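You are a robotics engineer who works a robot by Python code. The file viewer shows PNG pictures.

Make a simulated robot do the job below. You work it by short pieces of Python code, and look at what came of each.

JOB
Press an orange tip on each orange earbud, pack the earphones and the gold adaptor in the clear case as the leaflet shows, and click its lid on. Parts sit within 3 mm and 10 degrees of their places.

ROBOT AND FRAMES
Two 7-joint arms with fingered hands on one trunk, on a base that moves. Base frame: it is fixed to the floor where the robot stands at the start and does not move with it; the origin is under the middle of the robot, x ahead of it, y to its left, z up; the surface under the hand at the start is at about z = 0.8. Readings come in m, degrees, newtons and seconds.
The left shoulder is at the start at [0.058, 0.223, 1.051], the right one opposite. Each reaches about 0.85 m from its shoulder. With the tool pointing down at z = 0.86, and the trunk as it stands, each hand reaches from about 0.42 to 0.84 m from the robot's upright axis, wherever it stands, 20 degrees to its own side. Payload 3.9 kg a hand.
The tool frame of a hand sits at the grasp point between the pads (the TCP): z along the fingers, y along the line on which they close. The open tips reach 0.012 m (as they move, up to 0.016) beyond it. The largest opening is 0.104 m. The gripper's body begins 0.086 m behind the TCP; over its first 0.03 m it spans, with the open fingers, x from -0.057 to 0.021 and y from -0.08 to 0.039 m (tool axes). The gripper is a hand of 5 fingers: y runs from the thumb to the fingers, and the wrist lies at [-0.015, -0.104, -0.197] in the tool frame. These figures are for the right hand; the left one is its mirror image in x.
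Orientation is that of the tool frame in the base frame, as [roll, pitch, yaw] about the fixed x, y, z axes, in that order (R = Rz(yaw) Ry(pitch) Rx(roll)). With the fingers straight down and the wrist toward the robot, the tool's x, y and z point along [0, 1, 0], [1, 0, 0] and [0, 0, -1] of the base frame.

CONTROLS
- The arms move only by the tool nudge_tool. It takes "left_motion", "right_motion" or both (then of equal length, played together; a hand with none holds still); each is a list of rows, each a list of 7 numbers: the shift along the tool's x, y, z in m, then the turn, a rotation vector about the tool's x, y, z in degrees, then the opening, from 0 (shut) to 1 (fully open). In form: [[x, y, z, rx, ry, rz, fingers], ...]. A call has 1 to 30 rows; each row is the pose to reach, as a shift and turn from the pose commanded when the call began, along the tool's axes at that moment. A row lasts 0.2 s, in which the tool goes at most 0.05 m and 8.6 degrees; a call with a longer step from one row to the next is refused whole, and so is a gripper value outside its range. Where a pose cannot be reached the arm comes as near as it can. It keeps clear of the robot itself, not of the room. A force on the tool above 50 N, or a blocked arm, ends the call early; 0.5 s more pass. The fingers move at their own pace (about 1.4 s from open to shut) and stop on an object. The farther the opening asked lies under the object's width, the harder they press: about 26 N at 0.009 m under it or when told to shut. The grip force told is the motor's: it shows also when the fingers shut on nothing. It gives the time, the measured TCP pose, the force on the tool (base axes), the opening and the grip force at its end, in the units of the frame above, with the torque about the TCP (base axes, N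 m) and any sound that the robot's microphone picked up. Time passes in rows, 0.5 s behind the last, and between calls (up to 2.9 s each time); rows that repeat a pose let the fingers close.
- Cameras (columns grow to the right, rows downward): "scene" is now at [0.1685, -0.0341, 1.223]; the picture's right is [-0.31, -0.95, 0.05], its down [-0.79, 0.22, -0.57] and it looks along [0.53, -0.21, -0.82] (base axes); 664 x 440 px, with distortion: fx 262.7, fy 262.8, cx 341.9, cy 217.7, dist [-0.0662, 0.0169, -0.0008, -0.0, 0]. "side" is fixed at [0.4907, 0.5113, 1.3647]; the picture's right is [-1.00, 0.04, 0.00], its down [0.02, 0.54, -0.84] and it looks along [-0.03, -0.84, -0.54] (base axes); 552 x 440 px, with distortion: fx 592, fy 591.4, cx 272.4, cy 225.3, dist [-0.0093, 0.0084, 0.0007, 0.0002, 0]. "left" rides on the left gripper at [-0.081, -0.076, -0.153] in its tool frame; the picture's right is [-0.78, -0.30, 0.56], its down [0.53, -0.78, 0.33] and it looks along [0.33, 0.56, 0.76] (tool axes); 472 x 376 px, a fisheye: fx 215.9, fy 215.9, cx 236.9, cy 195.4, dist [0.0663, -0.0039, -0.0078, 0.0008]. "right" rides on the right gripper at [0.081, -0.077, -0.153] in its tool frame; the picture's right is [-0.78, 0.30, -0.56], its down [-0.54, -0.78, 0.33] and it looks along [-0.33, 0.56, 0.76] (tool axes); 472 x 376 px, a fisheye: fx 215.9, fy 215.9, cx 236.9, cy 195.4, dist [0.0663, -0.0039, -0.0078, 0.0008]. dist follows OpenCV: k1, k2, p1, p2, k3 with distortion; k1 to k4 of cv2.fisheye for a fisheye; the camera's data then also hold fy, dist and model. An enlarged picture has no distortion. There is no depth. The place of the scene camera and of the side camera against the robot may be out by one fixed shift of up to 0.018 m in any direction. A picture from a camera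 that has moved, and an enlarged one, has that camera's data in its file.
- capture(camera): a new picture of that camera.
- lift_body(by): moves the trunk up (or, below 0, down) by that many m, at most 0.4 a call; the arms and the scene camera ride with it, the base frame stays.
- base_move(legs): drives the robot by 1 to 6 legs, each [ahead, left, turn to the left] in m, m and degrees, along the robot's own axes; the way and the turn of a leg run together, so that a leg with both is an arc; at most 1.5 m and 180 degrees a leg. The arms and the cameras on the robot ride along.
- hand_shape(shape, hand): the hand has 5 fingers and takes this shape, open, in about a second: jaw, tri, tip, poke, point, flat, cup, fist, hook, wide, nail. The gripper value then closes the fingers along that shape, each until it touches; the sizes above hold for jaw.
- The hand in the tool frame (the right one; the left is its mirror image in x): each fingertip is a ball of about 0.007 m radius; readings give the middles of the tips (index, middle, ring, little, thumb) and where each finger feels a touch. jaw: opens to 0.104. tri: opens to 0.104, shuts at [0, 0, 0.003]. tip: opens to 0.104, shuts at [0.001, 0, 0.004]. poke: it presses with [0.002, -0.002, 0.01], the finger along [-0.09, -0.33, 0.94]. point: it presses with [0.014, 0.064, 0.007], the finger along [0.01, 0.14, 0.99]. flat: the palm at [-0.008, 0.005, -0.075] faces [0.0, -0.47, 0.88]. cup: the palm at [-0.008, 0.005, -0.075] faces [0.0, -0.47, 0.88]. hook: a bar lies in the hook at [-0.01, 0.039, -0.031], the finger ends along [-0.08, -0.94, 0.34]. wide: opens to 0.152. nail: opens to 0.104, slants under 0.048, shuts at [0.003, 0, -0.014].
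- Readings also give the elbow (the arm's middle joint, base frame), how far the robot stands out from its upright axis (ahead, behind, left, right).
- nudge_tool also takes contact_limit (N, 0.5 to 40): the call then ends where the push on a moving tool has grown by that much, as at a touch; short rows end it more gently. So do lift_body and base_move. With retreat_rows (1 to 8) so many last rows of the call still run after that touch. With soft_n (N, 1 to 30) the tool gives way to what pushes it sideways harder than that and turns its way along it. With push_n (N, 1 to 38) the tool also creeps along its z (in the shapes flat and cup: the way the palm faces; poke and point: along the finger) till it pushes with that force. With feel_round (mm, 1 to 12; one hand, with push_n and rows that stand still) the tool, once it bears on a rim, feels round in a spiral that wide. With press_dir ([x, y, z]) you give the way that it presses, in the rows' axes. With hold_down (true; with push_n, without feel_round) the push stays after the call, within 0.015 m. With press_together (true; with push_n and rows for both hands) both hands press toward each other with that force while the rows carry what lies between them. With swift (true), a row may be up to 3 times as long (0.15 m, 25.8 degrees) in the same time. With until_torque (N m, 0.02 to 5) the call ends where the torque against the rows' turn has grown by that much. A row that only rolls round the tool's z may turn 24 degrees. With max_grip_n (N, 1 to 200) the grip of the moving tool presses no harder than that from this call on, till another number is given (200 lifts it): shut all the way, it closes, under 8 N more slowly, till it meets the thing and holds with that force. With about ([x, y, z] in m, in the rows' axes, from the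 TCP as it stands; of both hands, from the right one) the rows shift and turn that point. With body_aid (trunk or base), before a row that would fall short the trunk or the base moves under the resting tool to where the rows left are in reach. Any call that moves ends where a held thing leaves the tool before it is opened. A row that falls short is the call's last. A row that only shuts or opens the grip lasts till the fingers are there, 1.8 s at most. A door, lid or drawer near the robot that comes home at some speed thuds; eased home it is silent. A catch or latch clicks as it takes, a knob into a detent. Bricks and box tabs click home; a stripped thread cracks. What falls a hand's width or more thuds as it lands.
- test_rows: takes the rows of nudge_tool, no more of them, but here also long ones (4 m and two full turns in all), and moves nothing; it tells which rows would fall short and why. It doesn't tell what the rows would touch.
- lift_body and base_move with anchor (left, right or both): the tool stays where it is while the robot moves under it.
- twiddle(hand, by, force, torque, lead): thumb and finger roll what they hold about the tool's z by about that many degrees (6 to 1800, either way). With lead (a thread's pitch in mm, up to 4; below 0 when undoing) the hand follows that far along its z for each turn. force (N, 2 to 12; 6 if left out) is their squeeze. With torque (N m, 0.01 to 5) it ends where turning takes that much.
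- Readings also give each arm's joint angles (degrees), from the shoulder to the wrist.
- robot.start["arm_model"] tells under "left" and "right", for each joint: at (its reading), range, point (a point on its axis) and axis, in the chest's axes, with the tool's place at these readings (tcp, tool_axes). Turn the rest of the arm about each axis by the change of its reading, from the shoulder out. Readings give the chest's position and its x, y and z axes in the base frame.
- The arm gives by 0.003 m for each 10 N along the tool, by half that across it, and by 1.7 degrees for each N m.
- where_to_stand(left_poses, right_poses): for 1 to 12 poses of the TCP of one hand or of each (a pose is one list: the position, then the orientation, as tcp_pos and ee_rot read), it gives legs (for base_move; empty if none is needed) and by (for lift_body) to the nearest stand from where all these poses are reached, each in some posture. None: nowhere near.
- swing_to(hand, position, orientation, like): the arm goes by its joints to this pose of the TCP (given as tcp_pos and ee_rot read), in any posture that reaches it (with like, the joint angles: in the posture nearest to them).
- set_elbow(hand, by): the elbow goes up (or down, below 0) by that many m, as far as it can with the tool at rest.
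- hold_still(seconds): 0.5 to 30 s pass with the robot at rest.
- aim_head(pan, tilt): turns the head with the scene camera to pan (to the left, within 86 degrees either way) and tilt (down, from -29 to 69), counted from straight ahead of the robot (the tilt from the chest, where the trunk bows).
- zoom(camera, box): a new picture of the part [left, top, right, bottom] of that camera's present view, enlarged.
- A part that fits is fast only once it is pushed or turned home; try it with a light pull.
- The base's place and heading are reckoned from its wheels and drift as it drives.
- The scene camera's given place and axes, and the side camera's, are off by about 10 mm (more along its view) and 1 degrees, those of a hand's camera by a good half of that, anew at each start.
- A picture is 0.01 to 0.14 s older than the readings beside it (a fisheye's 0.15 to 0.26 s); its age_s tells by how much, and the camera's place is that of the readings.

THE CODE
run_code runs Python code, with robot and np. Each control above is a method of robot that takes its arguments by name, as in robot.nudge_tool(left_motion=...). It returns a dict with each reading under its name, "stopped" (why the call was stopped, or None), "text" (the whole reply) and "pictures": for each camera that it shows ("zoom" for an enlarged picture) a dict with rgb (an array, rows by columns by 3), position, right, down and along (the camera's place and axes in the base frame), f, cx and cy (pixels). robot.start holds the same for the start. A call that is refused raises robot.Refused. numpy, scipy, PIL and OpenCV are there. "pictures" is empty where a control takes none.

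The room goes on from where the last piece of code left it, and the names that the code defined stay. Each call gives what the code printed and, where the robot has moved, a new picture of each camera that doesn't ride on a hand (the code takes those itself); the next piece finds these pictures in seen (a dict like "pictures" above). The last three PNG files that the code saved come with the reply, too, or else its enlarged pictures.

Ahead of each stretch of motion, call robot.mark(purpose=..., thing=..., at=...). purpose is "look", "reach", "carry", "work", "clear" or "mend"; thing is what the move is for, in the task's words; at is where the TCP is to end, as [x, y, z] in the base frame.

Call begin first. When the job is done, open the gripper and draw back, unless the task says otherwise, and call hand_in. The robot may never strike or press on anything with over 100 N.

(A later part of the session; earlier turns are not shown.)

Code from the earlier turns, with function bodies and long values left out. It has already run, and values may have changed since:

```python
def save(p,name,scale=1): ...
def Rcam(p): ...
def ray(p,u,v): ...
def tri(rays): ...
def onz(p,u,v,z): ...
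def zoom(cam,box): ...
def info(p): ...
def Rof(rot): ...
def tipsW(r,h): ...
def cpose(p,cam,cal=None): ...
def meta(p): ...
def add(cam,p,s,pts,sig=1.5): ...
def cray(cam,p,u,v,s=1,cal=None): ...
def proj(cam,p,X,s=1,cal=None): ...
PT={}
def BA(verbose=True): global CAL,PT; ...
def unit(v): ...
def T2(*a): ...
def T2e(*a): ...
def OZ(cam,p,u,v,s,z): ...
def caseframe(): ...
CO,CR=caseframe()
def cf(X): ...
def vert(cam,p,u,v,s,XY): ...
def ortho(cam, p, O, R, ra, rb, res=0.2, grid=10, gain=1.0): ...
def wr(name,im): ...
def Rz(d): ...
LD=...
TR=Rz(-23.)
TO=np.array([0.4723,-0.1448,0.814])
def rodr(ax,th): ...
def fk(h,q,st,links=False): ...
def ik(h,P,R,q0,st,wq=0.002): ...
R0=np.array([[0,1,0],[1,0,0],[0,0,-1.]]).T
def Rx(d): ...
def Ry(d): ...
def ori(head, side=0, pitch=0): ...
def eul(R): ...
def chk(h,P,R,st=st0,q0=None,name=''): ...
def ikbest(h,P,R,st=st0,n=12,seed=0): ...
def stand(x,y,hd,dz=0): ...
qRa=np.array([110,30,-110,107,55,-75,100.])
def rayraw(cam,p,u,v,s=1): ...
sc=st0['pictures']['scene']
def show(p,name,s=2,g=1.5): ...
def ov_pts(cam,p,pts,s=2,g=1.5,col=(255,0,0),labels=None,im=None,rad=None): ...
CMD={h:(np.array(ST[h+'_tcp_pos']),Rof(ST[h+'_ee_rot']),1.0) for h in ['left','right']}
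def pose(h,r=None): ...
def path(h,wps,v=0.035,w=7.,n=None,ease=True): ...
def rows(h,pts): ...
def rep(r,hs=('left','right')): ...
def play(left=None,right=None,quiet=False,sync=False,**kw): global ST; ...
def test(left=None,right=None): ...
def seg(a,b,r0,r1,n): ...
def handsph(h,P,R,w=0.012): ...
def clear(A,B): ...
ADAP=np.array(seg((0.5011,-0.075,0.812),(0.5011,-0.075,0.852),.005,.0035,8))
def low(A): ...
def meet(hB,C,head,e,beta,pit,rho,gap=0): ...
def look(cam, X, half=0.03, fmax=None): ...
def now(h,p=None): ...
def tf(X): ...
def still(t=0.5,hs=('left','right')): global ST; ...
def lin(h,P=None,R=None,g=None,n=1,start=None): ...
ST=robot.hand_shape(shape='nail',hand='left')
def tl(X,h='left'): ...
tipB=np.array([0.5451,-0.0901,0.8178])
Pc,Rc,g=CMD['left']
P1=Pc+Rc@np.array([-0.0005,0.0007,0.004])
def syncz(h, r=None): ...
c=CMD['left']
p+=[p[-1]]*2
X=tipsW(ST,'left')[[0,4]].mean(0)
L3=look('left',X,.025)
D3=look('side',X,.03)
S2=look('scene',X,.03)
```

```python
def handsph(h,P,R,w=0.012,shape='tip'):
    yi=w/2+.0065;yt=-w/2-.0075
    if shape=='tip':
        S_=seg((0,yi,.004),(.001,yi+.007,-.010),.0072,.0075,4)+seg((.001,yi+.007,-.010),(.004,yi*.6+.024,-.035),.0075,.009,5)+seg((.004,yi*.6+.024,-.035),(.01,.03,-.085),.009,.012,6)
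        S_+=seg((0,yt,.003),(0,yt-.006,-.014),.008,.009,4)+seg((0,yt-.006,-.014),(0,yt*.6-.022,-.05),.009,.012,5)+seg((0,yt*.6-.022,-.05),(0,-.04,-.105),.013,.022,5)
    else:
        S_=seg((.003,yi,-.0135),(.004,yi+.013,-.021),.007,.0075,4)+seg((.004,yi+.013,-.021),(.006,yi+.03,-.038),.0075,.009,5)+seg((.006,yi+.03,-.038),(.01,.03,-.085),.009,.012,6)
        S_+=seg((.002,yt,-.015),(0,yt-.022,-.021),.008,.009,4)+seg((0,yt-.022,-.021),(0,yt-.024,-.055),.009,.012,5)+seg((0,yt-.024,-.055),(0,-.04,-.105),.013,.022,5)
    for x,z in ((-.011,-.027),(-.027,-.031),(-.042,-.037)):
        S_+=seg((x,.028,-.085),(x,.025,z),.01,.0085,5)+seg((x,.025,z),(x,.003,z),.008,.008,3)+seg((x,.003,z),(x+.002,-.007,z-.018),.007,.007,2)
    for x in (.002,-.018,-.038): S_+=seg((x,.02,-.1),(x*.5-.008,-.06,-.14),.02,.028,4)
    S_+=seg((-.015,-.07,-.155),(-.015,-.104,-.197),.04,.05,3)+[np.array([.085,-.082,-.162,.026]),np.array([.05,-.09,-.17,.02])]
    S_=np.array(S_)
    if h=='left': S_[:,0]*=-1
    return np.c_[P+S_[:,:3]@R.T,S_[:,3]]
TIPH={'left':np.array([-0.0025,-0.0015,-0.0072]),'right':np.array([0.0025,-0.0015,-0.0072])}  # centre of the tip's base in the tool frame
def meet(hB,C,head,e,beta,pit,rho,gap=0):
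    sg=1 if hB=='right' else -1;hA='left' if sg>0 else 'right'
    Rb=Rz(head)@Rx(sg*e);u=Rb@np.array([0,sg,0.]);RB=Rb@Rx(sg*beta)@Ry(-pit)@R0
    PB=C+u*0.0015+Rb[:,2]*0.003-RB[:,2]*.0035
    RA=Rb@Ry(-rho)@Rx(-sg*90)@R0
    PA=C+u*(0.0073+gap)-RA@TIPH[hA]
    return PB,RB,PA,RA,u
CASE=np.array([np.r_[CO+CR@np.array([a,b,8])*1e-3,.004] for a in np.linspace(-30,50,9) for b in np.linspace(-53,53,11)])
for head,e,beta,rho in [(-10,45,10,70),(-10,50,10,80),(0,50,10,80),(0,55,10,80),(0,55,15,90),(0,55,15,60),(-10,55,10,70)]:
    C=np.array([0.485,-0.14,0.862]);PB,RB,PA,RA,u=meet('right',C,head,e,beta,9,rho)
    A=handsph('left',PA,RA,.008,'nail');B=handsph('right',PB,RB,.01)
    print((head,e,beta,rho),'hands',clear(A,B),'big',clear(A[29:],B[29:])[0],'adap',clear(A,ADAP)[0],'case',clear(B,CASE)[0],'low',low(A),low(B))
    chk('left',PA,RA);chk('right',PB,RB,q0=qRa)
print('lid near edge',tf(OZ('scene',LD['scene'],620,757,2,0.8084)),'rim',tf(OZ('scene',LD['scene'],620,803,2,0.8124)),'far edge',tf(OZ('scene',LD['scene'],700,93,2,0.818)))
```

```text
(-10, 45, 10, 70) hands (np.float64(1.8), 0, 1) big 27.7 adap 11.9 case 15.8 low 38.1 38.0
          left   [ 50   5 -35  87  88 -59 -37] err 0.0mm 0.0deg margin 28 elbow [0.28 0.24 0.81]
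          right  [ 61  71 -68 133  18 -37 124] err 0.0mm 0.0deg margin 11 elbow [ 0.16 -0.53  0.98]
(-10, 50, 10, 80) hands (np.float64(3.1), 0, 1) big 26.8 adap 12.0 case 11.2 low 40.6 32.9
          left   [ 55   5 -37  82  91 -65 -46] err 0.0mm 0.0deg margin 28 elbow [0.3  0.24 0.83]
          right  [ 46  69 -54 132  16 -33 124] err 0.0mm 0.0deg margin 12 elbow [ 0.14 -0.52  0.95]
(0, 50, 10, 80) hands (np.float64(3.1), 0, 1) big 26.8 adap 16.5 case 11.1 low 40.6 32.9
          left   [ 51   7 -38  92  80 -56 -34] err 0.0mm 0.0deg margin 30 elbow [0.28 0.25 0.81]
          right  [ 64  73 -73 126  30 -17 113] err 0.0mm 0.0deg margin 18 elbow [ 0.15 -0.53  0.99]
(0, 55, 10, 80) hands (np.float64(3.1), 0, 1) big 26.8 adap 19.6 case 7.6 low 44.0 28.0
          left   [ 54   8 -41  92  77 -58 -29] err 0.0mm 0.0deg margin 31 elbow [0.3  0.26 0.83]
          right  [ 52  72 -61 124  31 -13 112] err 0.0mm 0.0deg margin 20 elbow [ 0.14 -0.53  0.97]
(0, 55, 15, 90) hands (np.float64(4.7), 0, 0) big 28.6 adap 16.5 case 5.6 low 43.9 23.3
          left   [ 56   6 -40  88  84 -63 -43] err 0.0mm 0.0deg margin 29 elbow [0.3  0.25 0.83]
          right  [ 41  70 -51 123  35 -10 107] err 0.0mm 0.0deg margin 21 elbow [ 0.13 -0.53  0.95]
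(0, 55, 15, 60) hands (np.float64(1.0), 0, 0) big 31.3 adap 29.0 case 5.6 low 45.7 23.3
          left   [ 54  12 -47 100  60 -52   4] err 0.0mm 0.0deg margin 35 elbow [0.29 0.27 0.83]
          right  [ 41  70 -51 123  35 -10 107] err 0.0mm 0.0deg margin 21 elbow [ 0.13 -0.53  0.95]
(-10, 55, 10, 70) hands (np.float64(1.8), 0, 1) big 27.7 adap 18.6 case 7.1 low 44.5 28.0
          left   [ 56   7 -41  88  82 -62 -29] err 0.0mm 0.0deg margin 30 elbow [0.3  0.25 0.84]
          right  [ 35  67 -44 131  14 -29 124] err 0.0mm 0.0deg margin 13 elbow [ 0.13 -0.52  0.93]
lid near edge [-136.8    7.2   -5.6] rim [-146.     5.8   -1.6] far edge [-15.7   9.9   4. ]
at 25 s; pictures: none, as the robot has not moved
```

```python
C1=np.array([0.485,-0.14,0.862]);PB,RB,PA,RA,u1=meet('right',C1,0,50,10,9,75)
def tw(a,b,z): return np.r_[(TO+TR@np.array([a,b,0])*1e-3)[:2],z]
RG=Rz(-23)@Rx(10)@Ry(-9)@R0
Bg=handsph('right',tw(0,24.7,0.821),RG,.016);Bh=handsph('right',tw(5,6,0.87),RG,.016)
for d in [.06,.08,.1,.12]:
    A=handsph('left',PA+u1*d,RA,.008,'nail');print(d,clear(A,Bg),clear(A,Bh))
Pw=PA+u1*.10
P0=CMD['left'][0]
p=path('left',[(P0+[0,0,0.03],None,None),(P0+[0,0.001,0.056],None,None),(Pw,RA,None)],v=0.02,w=6)
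print(len(p),[clear(handsph('left',P,R,.008,'nail'),ADAP)[0] for P,R,g in p]);test(left=p)
r=play(left=p+[p[-1]])
X=tipsW(ST,'left')[[0,4]].mean(0)
L3=look('left',X,.025);S2=look('scene',X,.03);R3=look('right',X,.03)
show(L3,'z0.png',1.5,1.3);show(R3,'z1.png',1.5,1.8);show(S2,'z2.png',1.5,1.3)
```

```text
0.06 (np.float64(9.7), 2, 59) (np.float64(22.5), 8, 59)
0.08 (np.float64(26.7), 0, 59) (np.float64(35.0), 8, 59)
0.1 (np.float64(33.9), 26, 74) (np.float64(43.0), 59, 74)
0.12 (np.float64(37.4), 24, 74) (np.float64(45.5), 14, 74)
14 [np.float64(10.6), np.float64(15.6), np.float64(28.3), np.float64(39.0), np.float64(46.9), np.float64(54.0), np.float64(60.4), np.float64(65.9), np.float64(70.6), np.float64(74.3), np.float64(77.1), np.float64(79.0), np.float64(80.0), np.float64(80.5)]
every row is in reach
left fingertips at the last pose, as now bent (base frame): [[0.484, -0.074, 0.954], [0.494, -0.036, 0.976], [0.509, -0.026, 0.977], [0.52, -0.019, 0.979], [0.481, -0.056, 0.942]]
left [ 0.4863 -0.0738  0.9374] [140.7   9.6  11.5] dev mm [-1.5  2.5 -1.8] deg 0.3 F [0.5, -0.6, 0.0] w 0.0052 g 2.7
    q [ 58  20 -38 102  87 -56 -19] idx [-0.0038, 0.0089, -0.0136] th [-0.0015, -0.013, -0.0149]
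  > left_touch: [[-0.0035, 0.0024, -0.0094], -, -, -, [-0.001, -0.0067, -0.0094]]
  > left joints allow a turn about the tool's z of: [160.0, -170.0]
at 28 s; pictures: scene, side, z0.png, z1.png, z2.png
```

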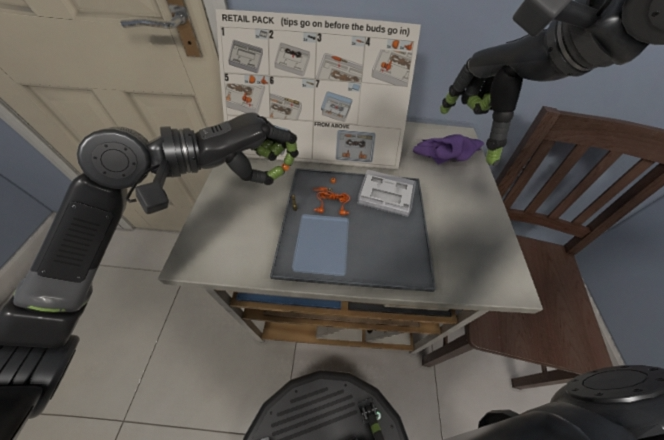

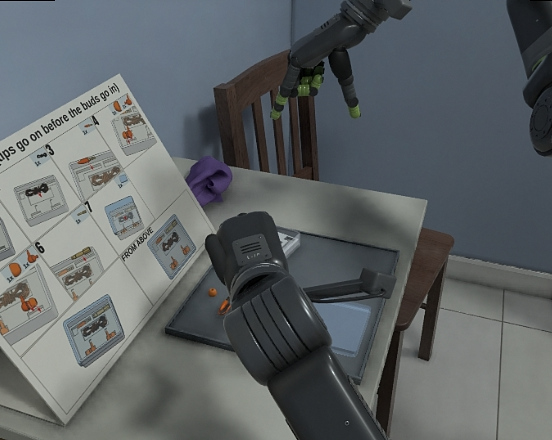

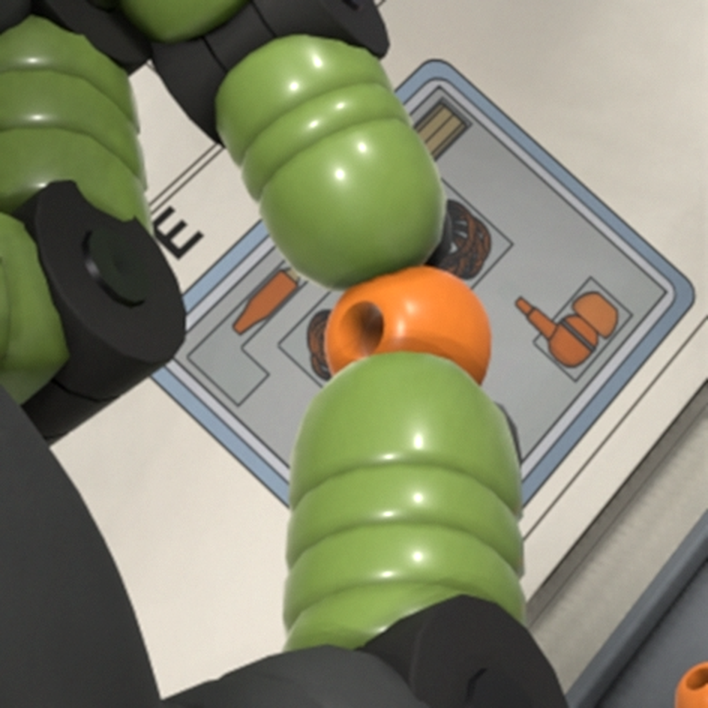

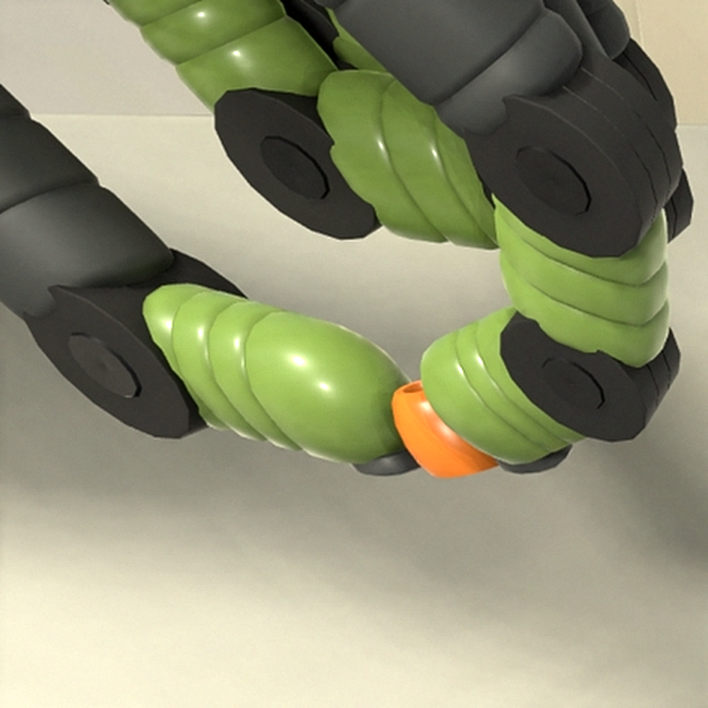

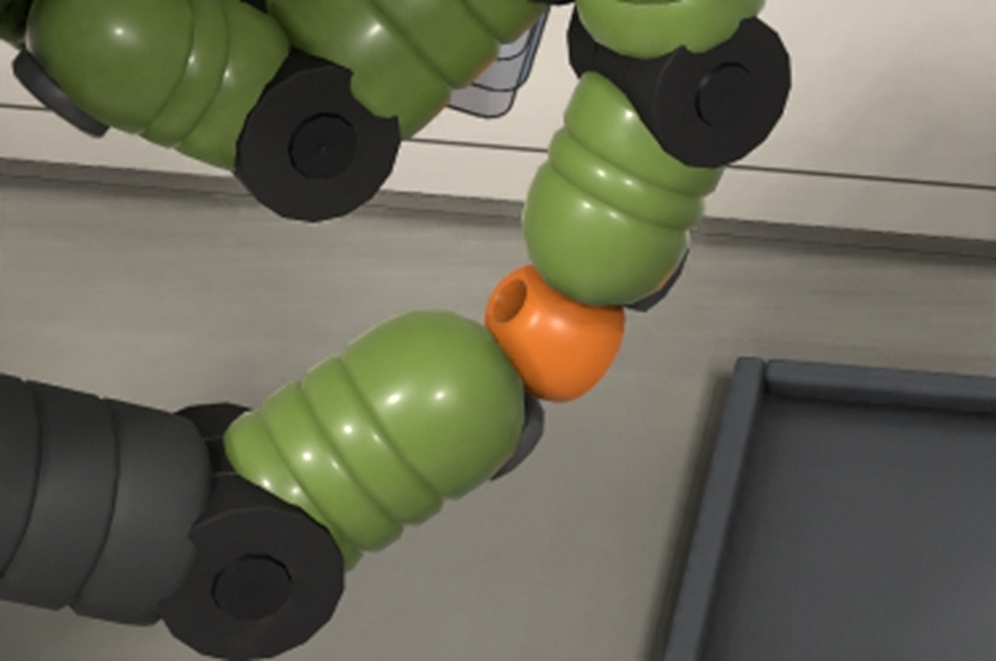

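```python
LB=np.array([0.5545,-0.3364,0.812]);LX=np.array([0.7112,0.0492,0.812])-LB;LU=np.array([0.6951,-0.3919,1.067])-LB
LEAF=np.array([np.r_[LB+LX*i+LU*j,.006] for i in np.linspace(0,1,22) for j in np.linspace(0,1,16)])
sd2=seen['side']
print('chair',tri([rayraw('scene',sc,1100,214,2),rayraw('side',sd2,219,84,1)]))
Ph=tw(4,6,0.885)
qt=chk('right',Ph,RG,st=ST,q0=qRa)
q0=np.array(ST['right_joint angles']);A=handsph('left',*pose('left'),.008,'nail')
for s in np.linspace(0,1,11):
    P,R,pts,_=fk('right',q0+(qt-q0)*s,ST,True);B=handsph('right',P,R,.104)
    print(round(s,1),P,np.round(R[:,2],2),'elbow',np.round(pts[3],2),'leaf',clear(B,LEAF)[0],'left',clear(A,B)[0],'low',low(B))
CMD['right']=(*pose('right'),1.0)
test(right=path('right',[(Ph,RG,.1)]))
```

```text
chair (array([ 0.5668, -0.7496,  0.9214]), [np.float64(0.0009376441128207487), np.float64(0.0009376441128208331)])
          right  [ 117   41 -107  132   51  -89  120] err 0.0mm 0.0deg margin 12 elbow [ 0.31 -0.43  1.12]
0.0 [ 0.401  -0.3183  1.0297] [ 0.  0. -1.] elbow [ 0.05 -0.51  1.2 ] leaf 178.4 left 226.0 low 210.6
0.1 [ 0.3994 -0.3455  1.0053] [ 0.    0.13 -0.99] elbow [ 0.04 -0.53  1.16] leaf 163.1 left 260.7 low 185.1
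0.2 [ 0.4022 -0.3522  0.9753] [ 0.01  0.25 -0.97] elbow [ 0.04 -0.54  1.12] leaf 147.0 left 268.7 low 152.3
0.3 [ 0.4102 -0.3398  0.9453] [ 0.    0.35 -0.94] elbow [ 0.06 -0.55  1.07] leaf 125.1 left 251.0 low 118.7
0.4 [ 0.4215 -0.3121  0.9196] [-0.01  0.42 -0.91] elbow [ 0.09 -0.55  1.04] leaf 101.5 left 221.0 low 89.8
0.5 [ 0.4334 -0.2746  0.9005] [-0.03  0.46 -0.89] elbow [ 0.13 -0.54  1.02] leaf 88.9 left 181.7 low 68.4
0.6 [ 0.4435 -0.2335  0.8878] [-0.04  0.45 -0.89] elbow [ 0.17 -0.53  1.01] leaf 87.6 left 138.4 low 55.2
0.7 [ 0.4513 -0.195   0.8803] [-0.03  0.41 -0.91] elbow [ 0.22 -0.51  1.02] leaf 91.1 left 98.9 low 49.4
0.8 [ 0.458  -0.1645  0.8768] [ 0.01  0.33 -0.94] elbow [ 0.25 -0.49  1.04] leaf 96.1 left 67.2 low 50.1
0.9 [ 0.4662 -0.1458  0.8776] [ 0.09  0.22 -0.97] elbow [ 0.29 -0.46  1.08] leaf 99.9 left 48.3 low 57.9
1.0 [ 0.4783 -0.1408  0.885 ] [ 0.21  0.1  -0.97] elbow [ 0.31 -0.43  1.12] leaf 100.8 left 44.8 low 56.9
every row is in reach
right fingertips at the last pose, as now bent (base frame): [[0.53, -0.163, 0.893], [0.46, -0.15, 0.93], [0.449, -0.164, 0.934], [0.443, -0.174, 0.939], [0.424, -0.114, 0.875]]
at 28 s; pictures: scene, side
```

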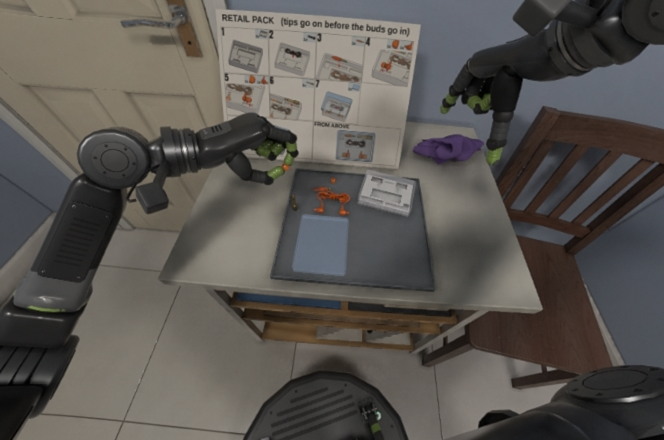

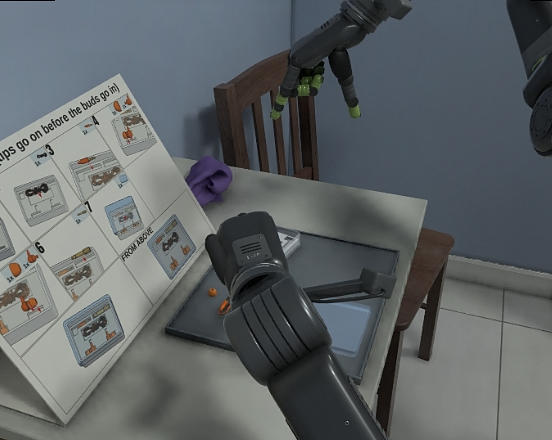

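```python
robot.mark(purpose='reach',thing='orange earbud (left one)',at=[float(x) for x in tw(0,24.7,0.821)])
Ph=tw(4,6,0.895)
ST=robot.swing_to(hand='right',position=[float(x) for x in Ph],orientation=[float(x) for x in eul(RG)],like=[float(x) for x in qt])
CMD['right']=(Ph,RG,1.0);rep(ST,['right'])
p=lin('right',tw(4,6,0.845),g=0.06,n=7);p+=[p[-1]]*2
r=play(right=p)
X=tw(4,6,0.825)
R3=look('right',X,.05);S2=look('scene',X,.05);L3=look('left',X,.05)
ks=['budLstem','budRstem','plugtip','plugrear','adap_top','tipA']
for i,(c,p) in enumerate([('right',R3),('scene',S2),('left',L3)]):
    im=ov_pts(c,p,[PT[k] for k in ks],col=(0,255,255),g=1.4);wr(f'z{i}.png',ov_pts(c,p,tipsW(ST,'right')[[0,4]],im=im))
print(now('right',R3)[0])
```

```text
right [ 0.4791 -0.1411  0.8961] [171.1 -10.1  66.9] dev mm [ 0.8 -0.3  1.1] deg 0.2 F [-0.5, -0.1, -0.4] w 0.104 g 0.0
    q [ 114   42 -102  132   51  -92  118] idx [-0.0008, 0.0575, 0.0019] th [0.0002, -0.06, 0.0033]
  > left_touch: [[-0.0028, 0.0031, -0.0105], -, -, -, [-0.0013, -0.0071, -0.0094]]
right [ 0.4771 -0.1419  0.845 ] [171.1 -10.1  66.9] dev mm [-1.2 -1.1  0. ] deg 0.2 F [0.3, 0.0, -0.1] w 0.007 g 0.1
    q [ 110   42 -107  132   43  -91  122] idx [0.001, 0.0103, 0.0041] th [0.0001, -0.0114, 0.0032]
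  > left_mean force: [0.11, -0.02, -0.13]
  > left_touch: [[-0.0031, 0.0033, -0.0101], -, -, -, [-0.0006, -0.0067, -0.0101]]
  > right_mean force: [0.12, -0.3, -0.08]
  > right joints allow a turn about the tool's z of: [60.0, -80.0]
[ 0.4773 -0.1416  0.8456]
at 36 s; pictures: scene, side, z0.png, z1.png, z2.png
```

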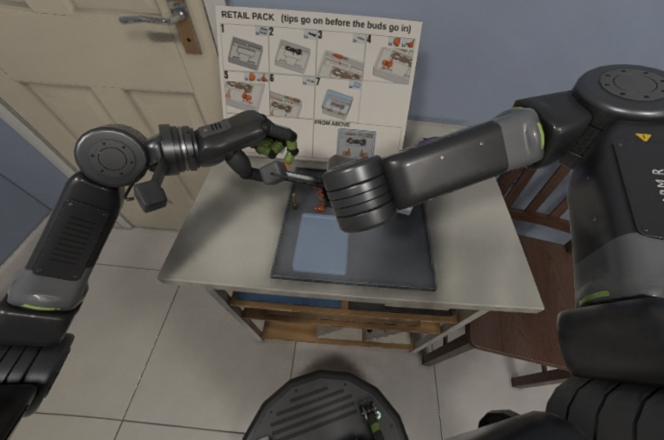

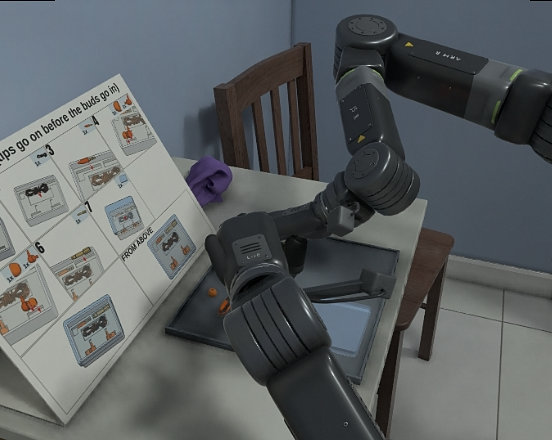

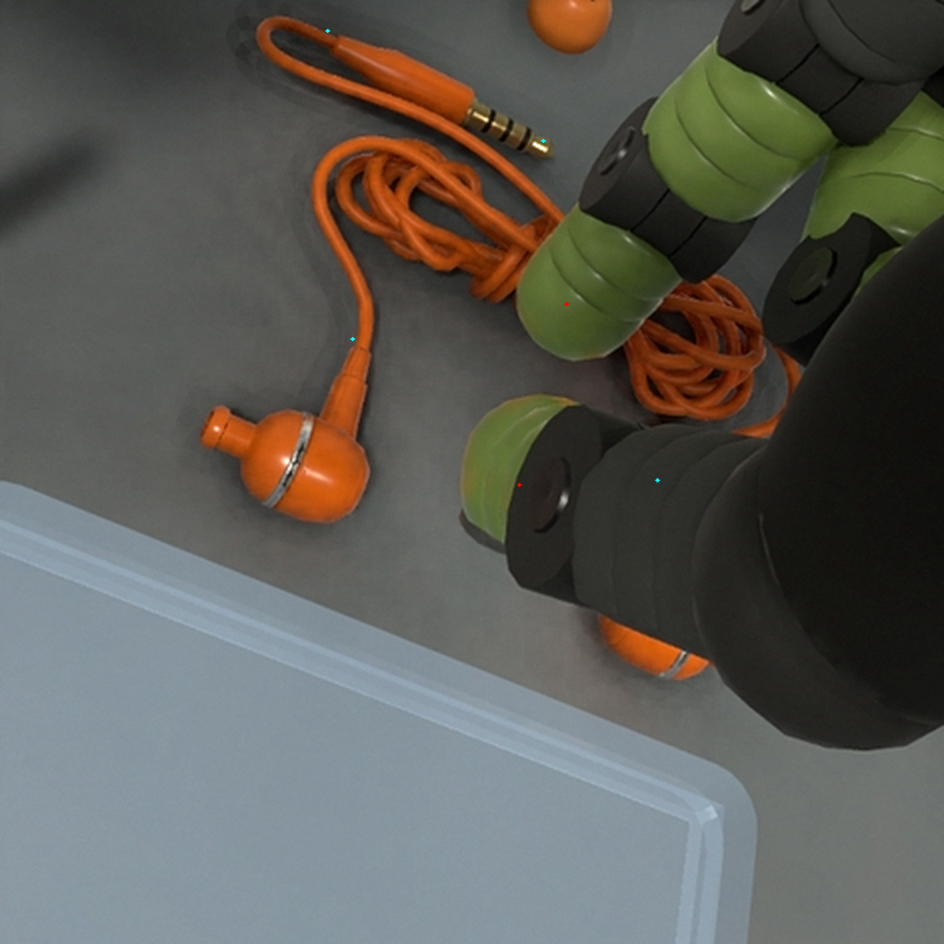

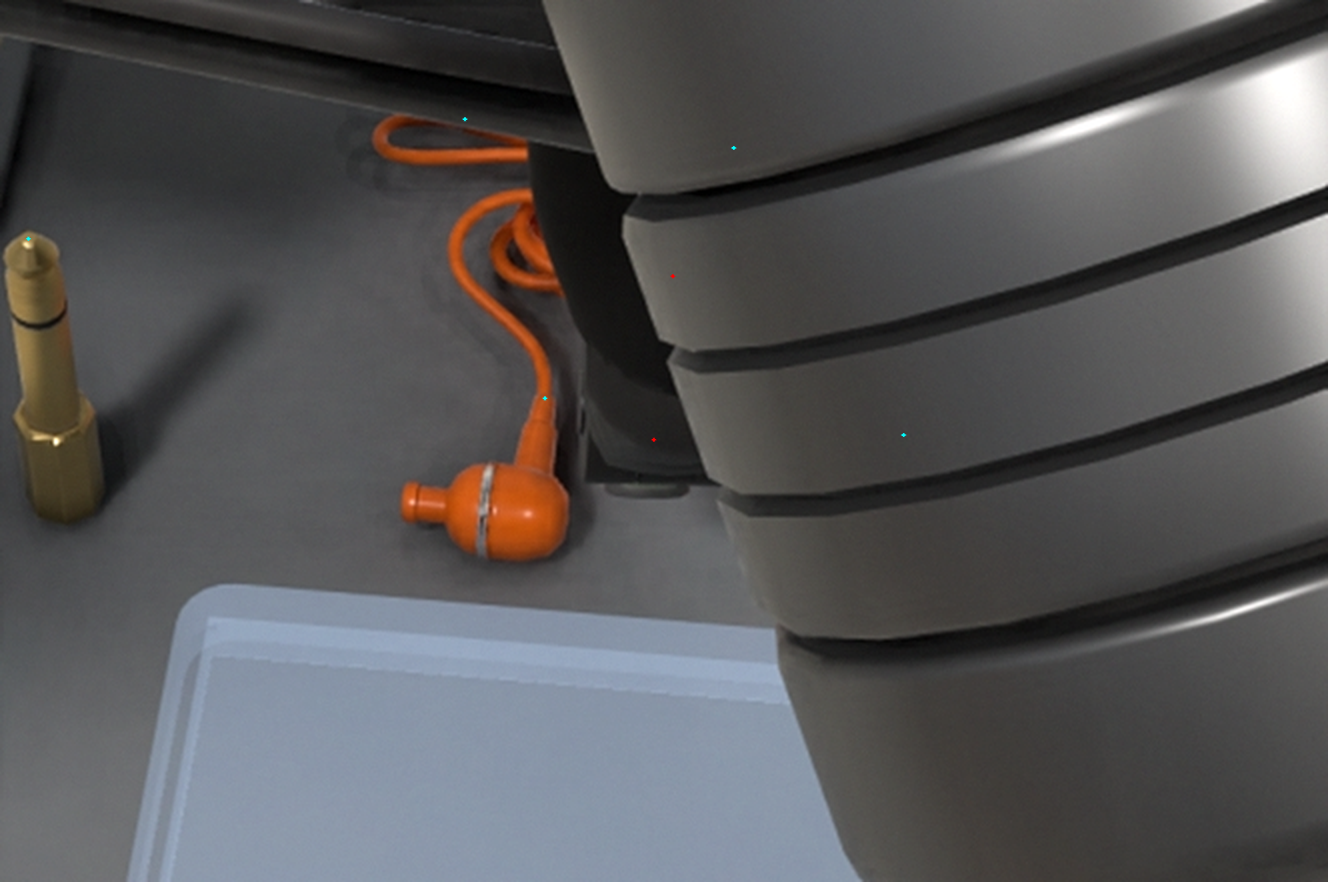

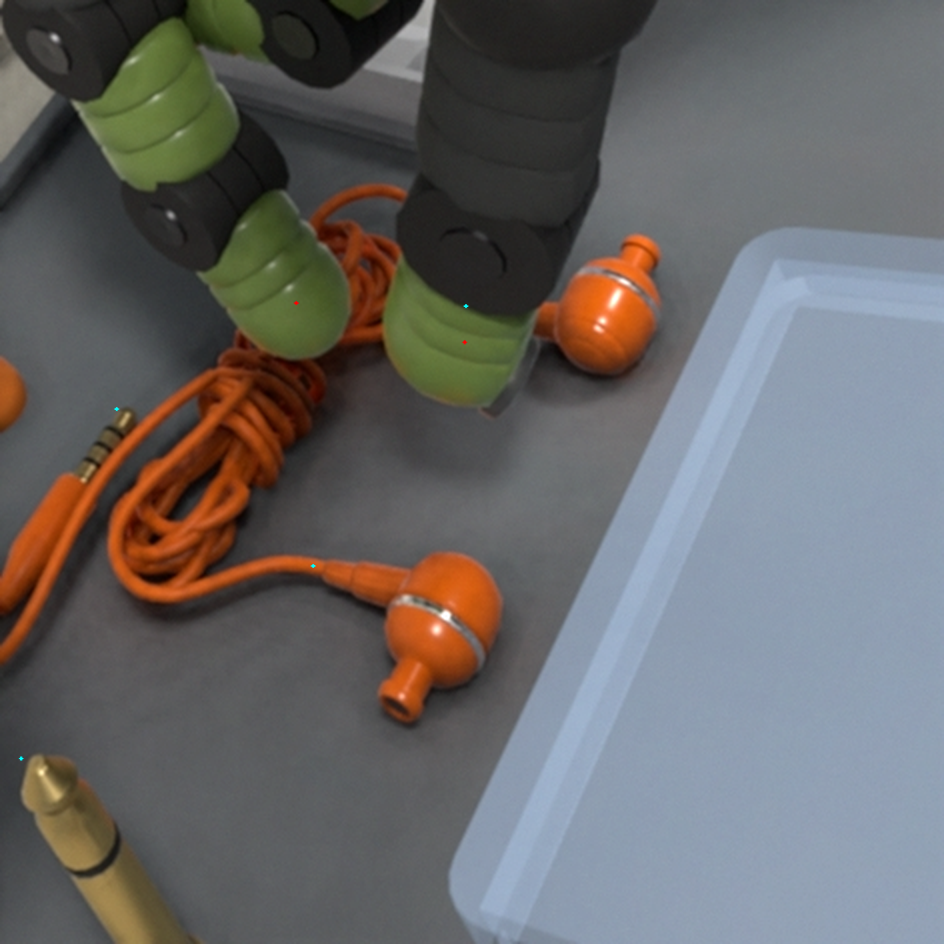

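```python
robot.mark(purpose='work',thing='lid (slide it back to make room at the earbuds)',at=[float(x) for x in tw(-4,5,0.822)])
p=lin('right',tw(7.5,5,0.828),n=2);p+=lin('right',tw(7.5,5,0.8228),n=2,start=p[-1]);p+=lin('right',tw(-3.5,5,0.8228),n=5,start=p[-1])
r=play(right=p,contact_limit=4)
X=tw(-5,12,0.815)
R3=look('right',X,.04);S2=zoom('scene',[285,195,365,290]);L3=look('left',X,.04)
show(R3,'z0.png',1.5,1.4);show(S2,'z1.png',1.5,1.4);show(L3,'z2.png',1.5,1.4)
```

```text
right [ 0.47   -0.1401  0.8224] [171.  -10.1  66.9] dev mm [-1.  -1.3 -0.4] deg 0.1 F [0.1, -0.1, 0.9] w 0.0062 g 0.0
    q [ 106   41 -108  133   39  -92  124] idx [0.001, 0.0103, 0.0041] th [0.0001, -0.0114, 0.0032]
  > left_touch: [[-0.0028, 0.003, -0.0092], -, -, -, [-0.0005, -0.0077, -0.0104]]
  > right_touch: [-, -, -, -, [0.0006, -0.0198, 0.001]]
  > right joints allow a turn about the tool's z of: [60.0, -80.0]
at 39 s; pictures: scene, side, z0.png, z1.png, z2.png
```

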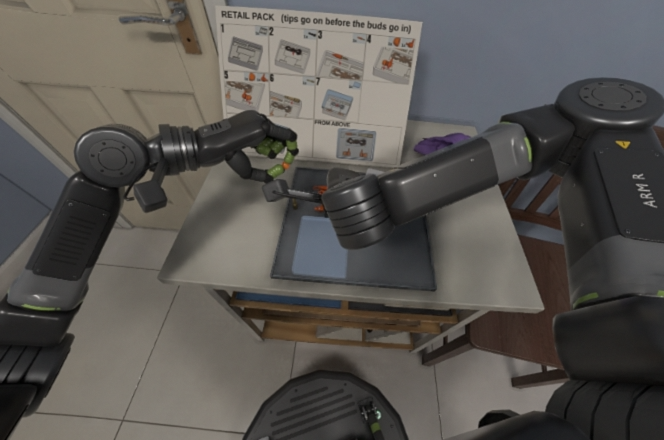

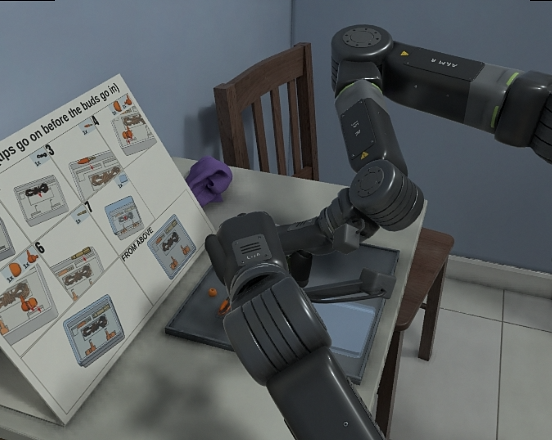

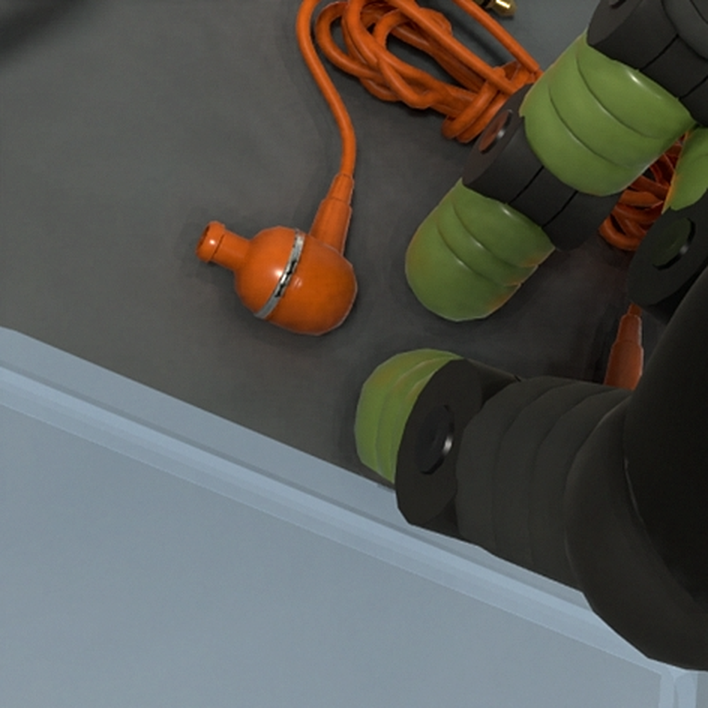

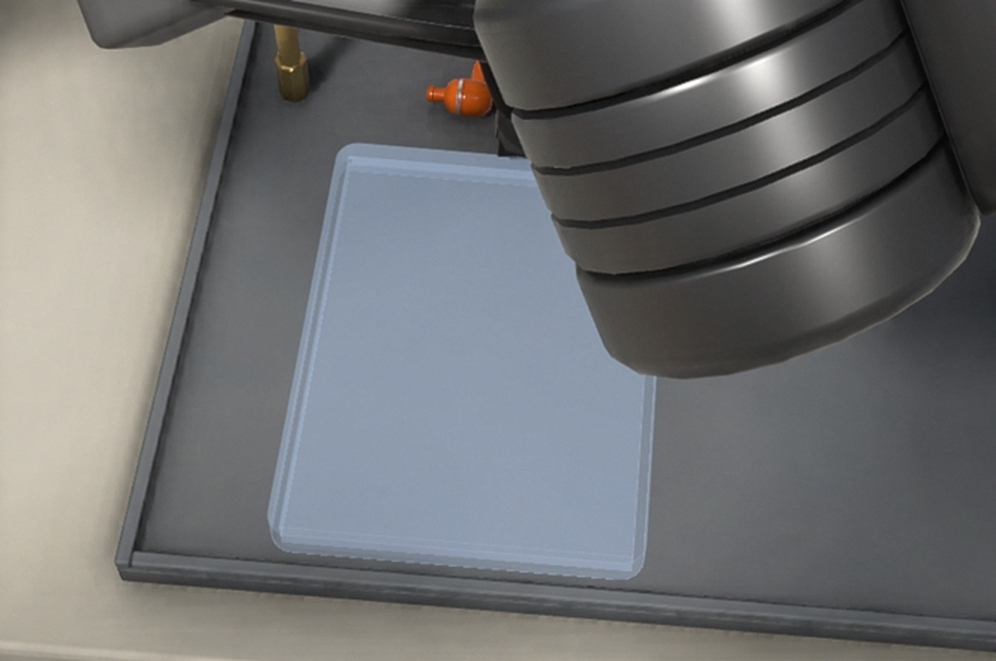

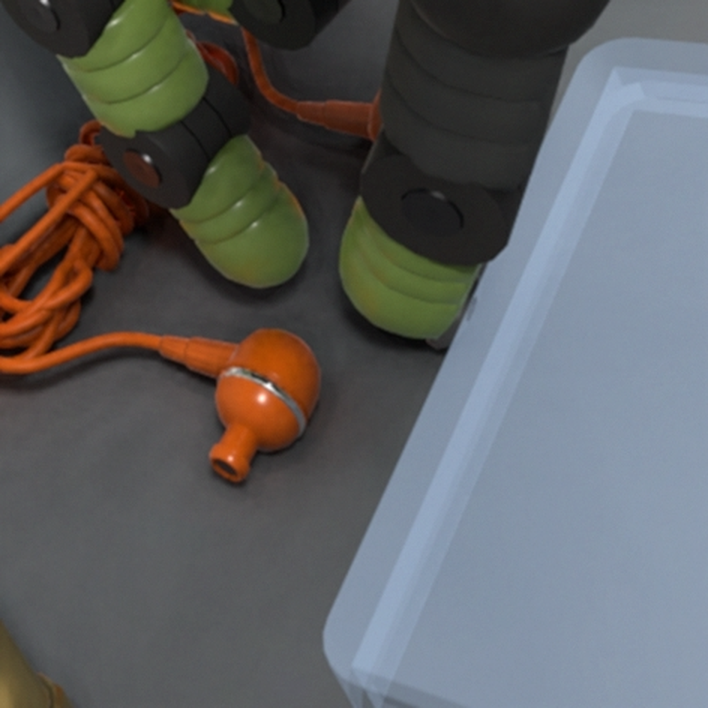

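```python
robot.mark(purpose='reach',thing='orange earbud (left one)',at=[float(x) for x in tw(0.5,25,0.821)])
p=lin('right',tw(0,7,0.831),n=1);p+=lin('right',tw(1,18,0.835),g=0.155,n=2,start=p[-1]);p+=lin('right',tw(1,25.3,0.830),n=2,start=p[-1]);p+=[p[-1]]*2
r=play(right=p)
X=tw(0,23,0.818)
R3=look('right',X,.03);S2=look('scene',X,.03);L3=look('left',X,.03)
for i,(c,p) in enumerate([('right',R3),('scene',S2),('left',L3)]):
    wr(f'z{i}.png',ov_pts(c,p,tipsW(ST,'right')[[0,4]],g=1.6))
print(now('right',R3)[0])
```

```text
right [ 0.4816 -0.1224  0.8317] [171.  -10.   66.9] dev mm [-1.5 -0.5  1.7] deg 0.1 F [-0.8, -1.2, -1.2] w 0.0132 g 0.1
    q [ 106   37 -107  129   41  -92  124] idx [-0.0005, 0.0156, 0.0034] th [0.0, -0.0157, 0.0034]
  > left_mean force: [0.1, 0.31, 0.0]
  > left_touch: [[-0.0028, 0.0037, -0.01], -, -, -, [-0.0009, -0.0063, -0.0104]]
  > right_mean force: [-0.02, -0.07, -0.15]
  > right joints allow a turn about the tool's z of: [60.0, -80.0]
[ 0.4824 -0.1228  0.8307]
at 40 s; pictures: scene, side, z0.png, z1.png, z2.png
```

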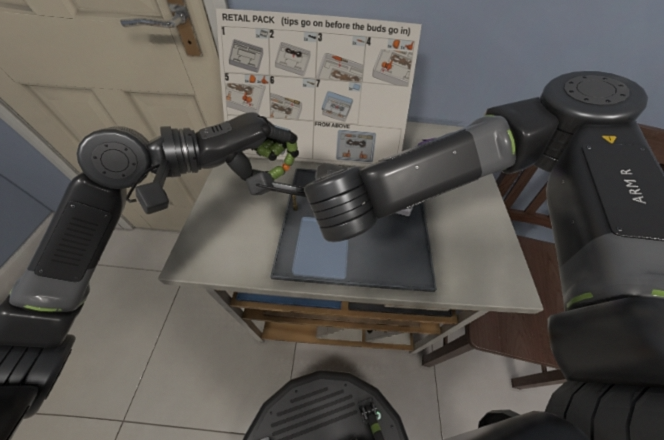

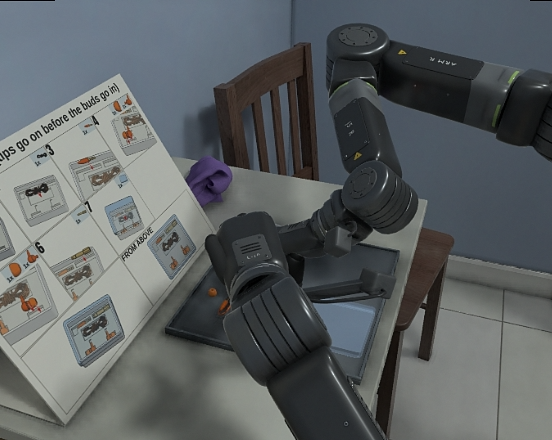

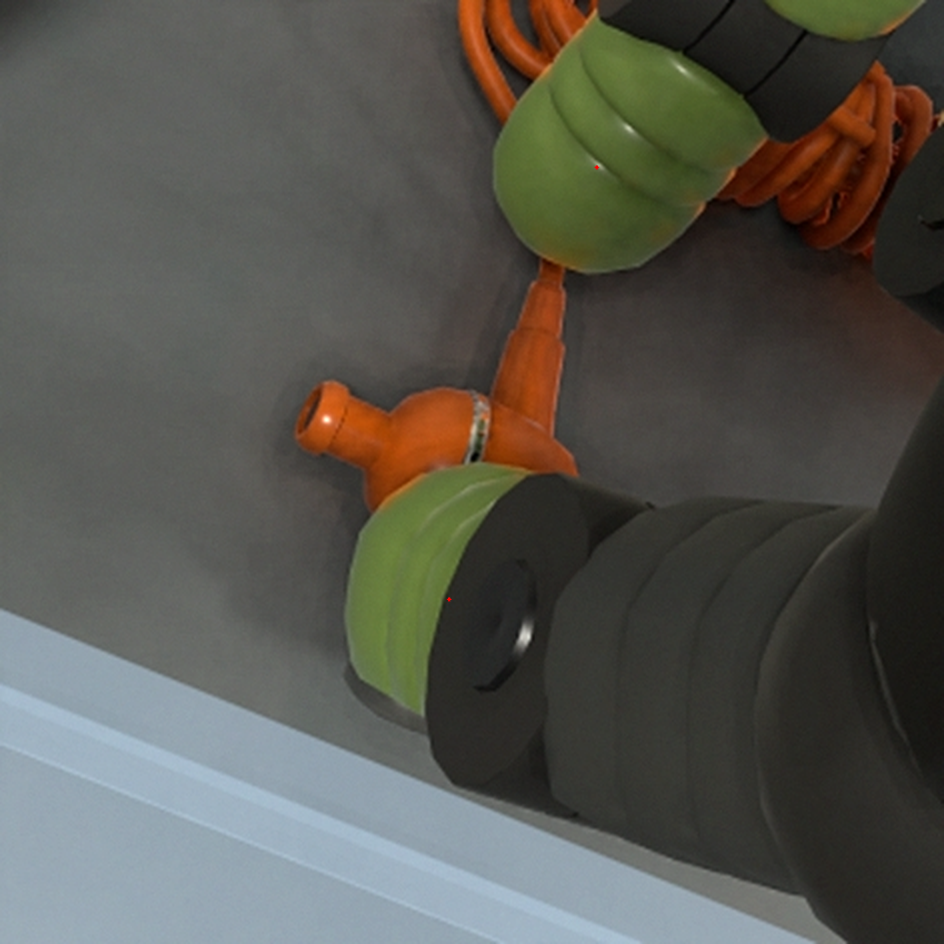

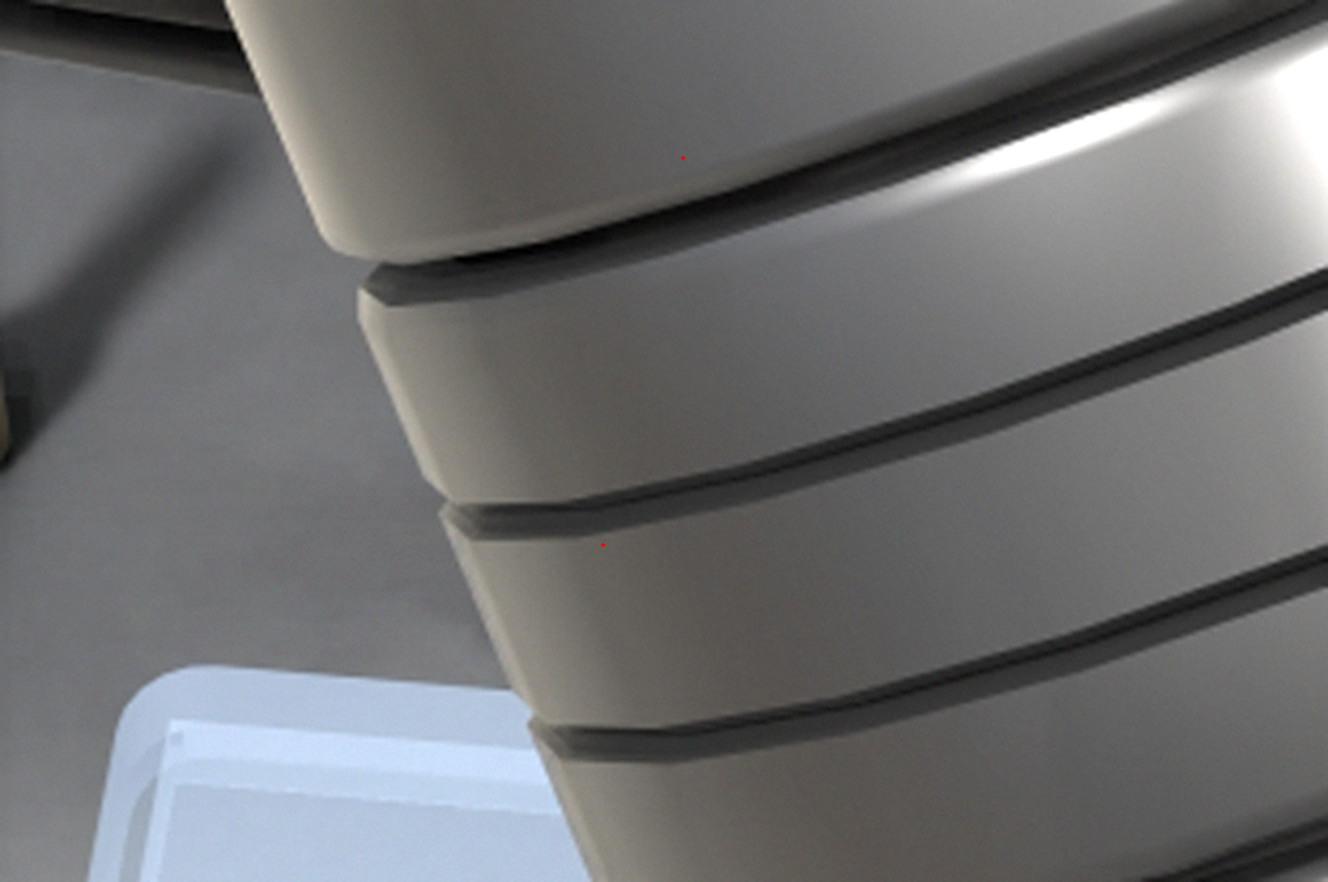

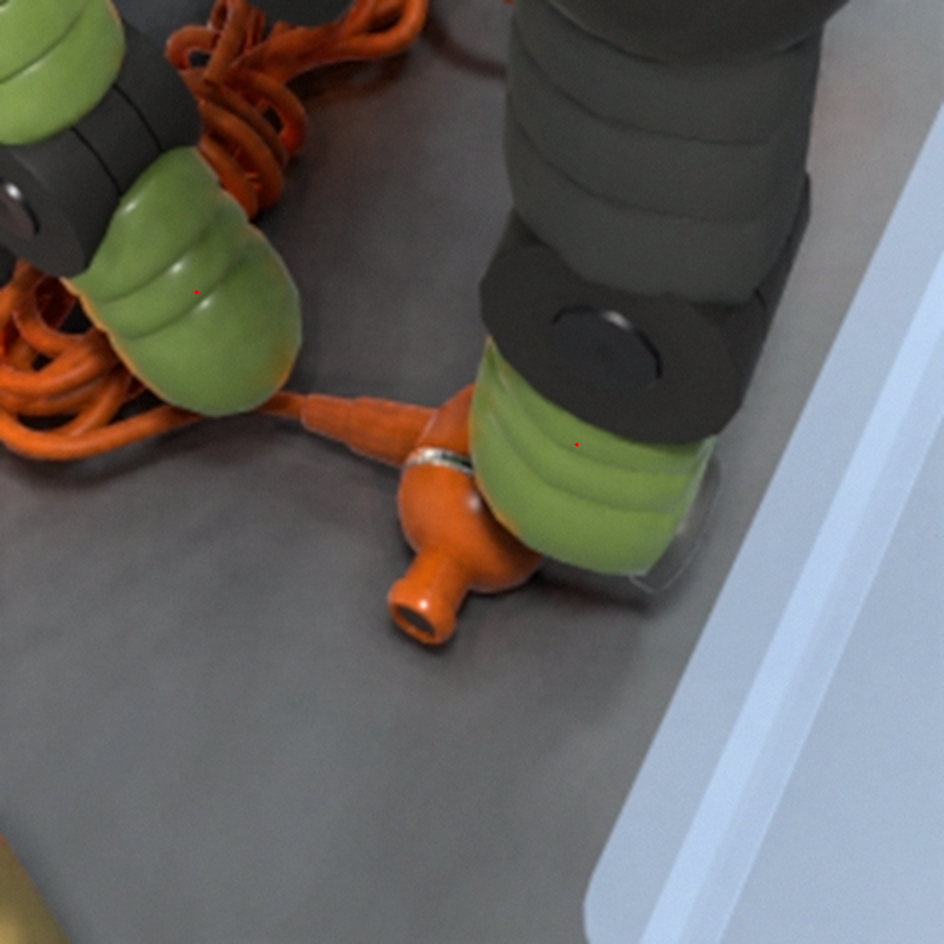

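```python
c=CMD['right'];p=lin('right',tw(1,25.3,0.825),n=2);p+=lin('right',tw(1,25.3,0.8195),n=4,start=p[-1])
r=play(right=p,contact_limit=2.5);CMD['right']=(c[0].copy(),c[1],c[2]);syncz('right')
X=tw(0,23,0.816)
R3=look('right',X,.025);L3=look('left',X,.025)
show(R3,'z0.png',2,1.7);show(L3,'z1.png',2,1.7)
```

```text
right [ 0.4825 -0.1222  0.8241] [171.2 -10.   67. ] dev mm [0. 0. 0.] deg 0.0 F [1.3, -0.7, 0.5] w 0.0144 g 0.0
    q [ 105   37 -108  129   40  -91  124] idx [-0.0005, 0.0156, 0.0034] th [0.0, -0.0157, 0.0034]
  > left_touch: [[-0.0025, 0.0028, -0.0098], -, -, -, [-0.0012, -0.0067, -0.0099]]
  > right_touch: [-, -, -, -, [-0.002, -0.023, 0.0048]]
  > right joints allow a turn about the tool's z of: [60.0, -80.0]
  > stopped in row 6 (right hand): the force on the tool changed by as much as was asked; the commanded pose now lies on the row's line, as far along as the tool got
STOPPED stopped in row 6 (right hand): the force on the tool changed by as much as was asked; the commanded pose now lies on the row's line, as far along as the tool got
at 42 s; pictures: scene, side, z0.png, z1.png
```

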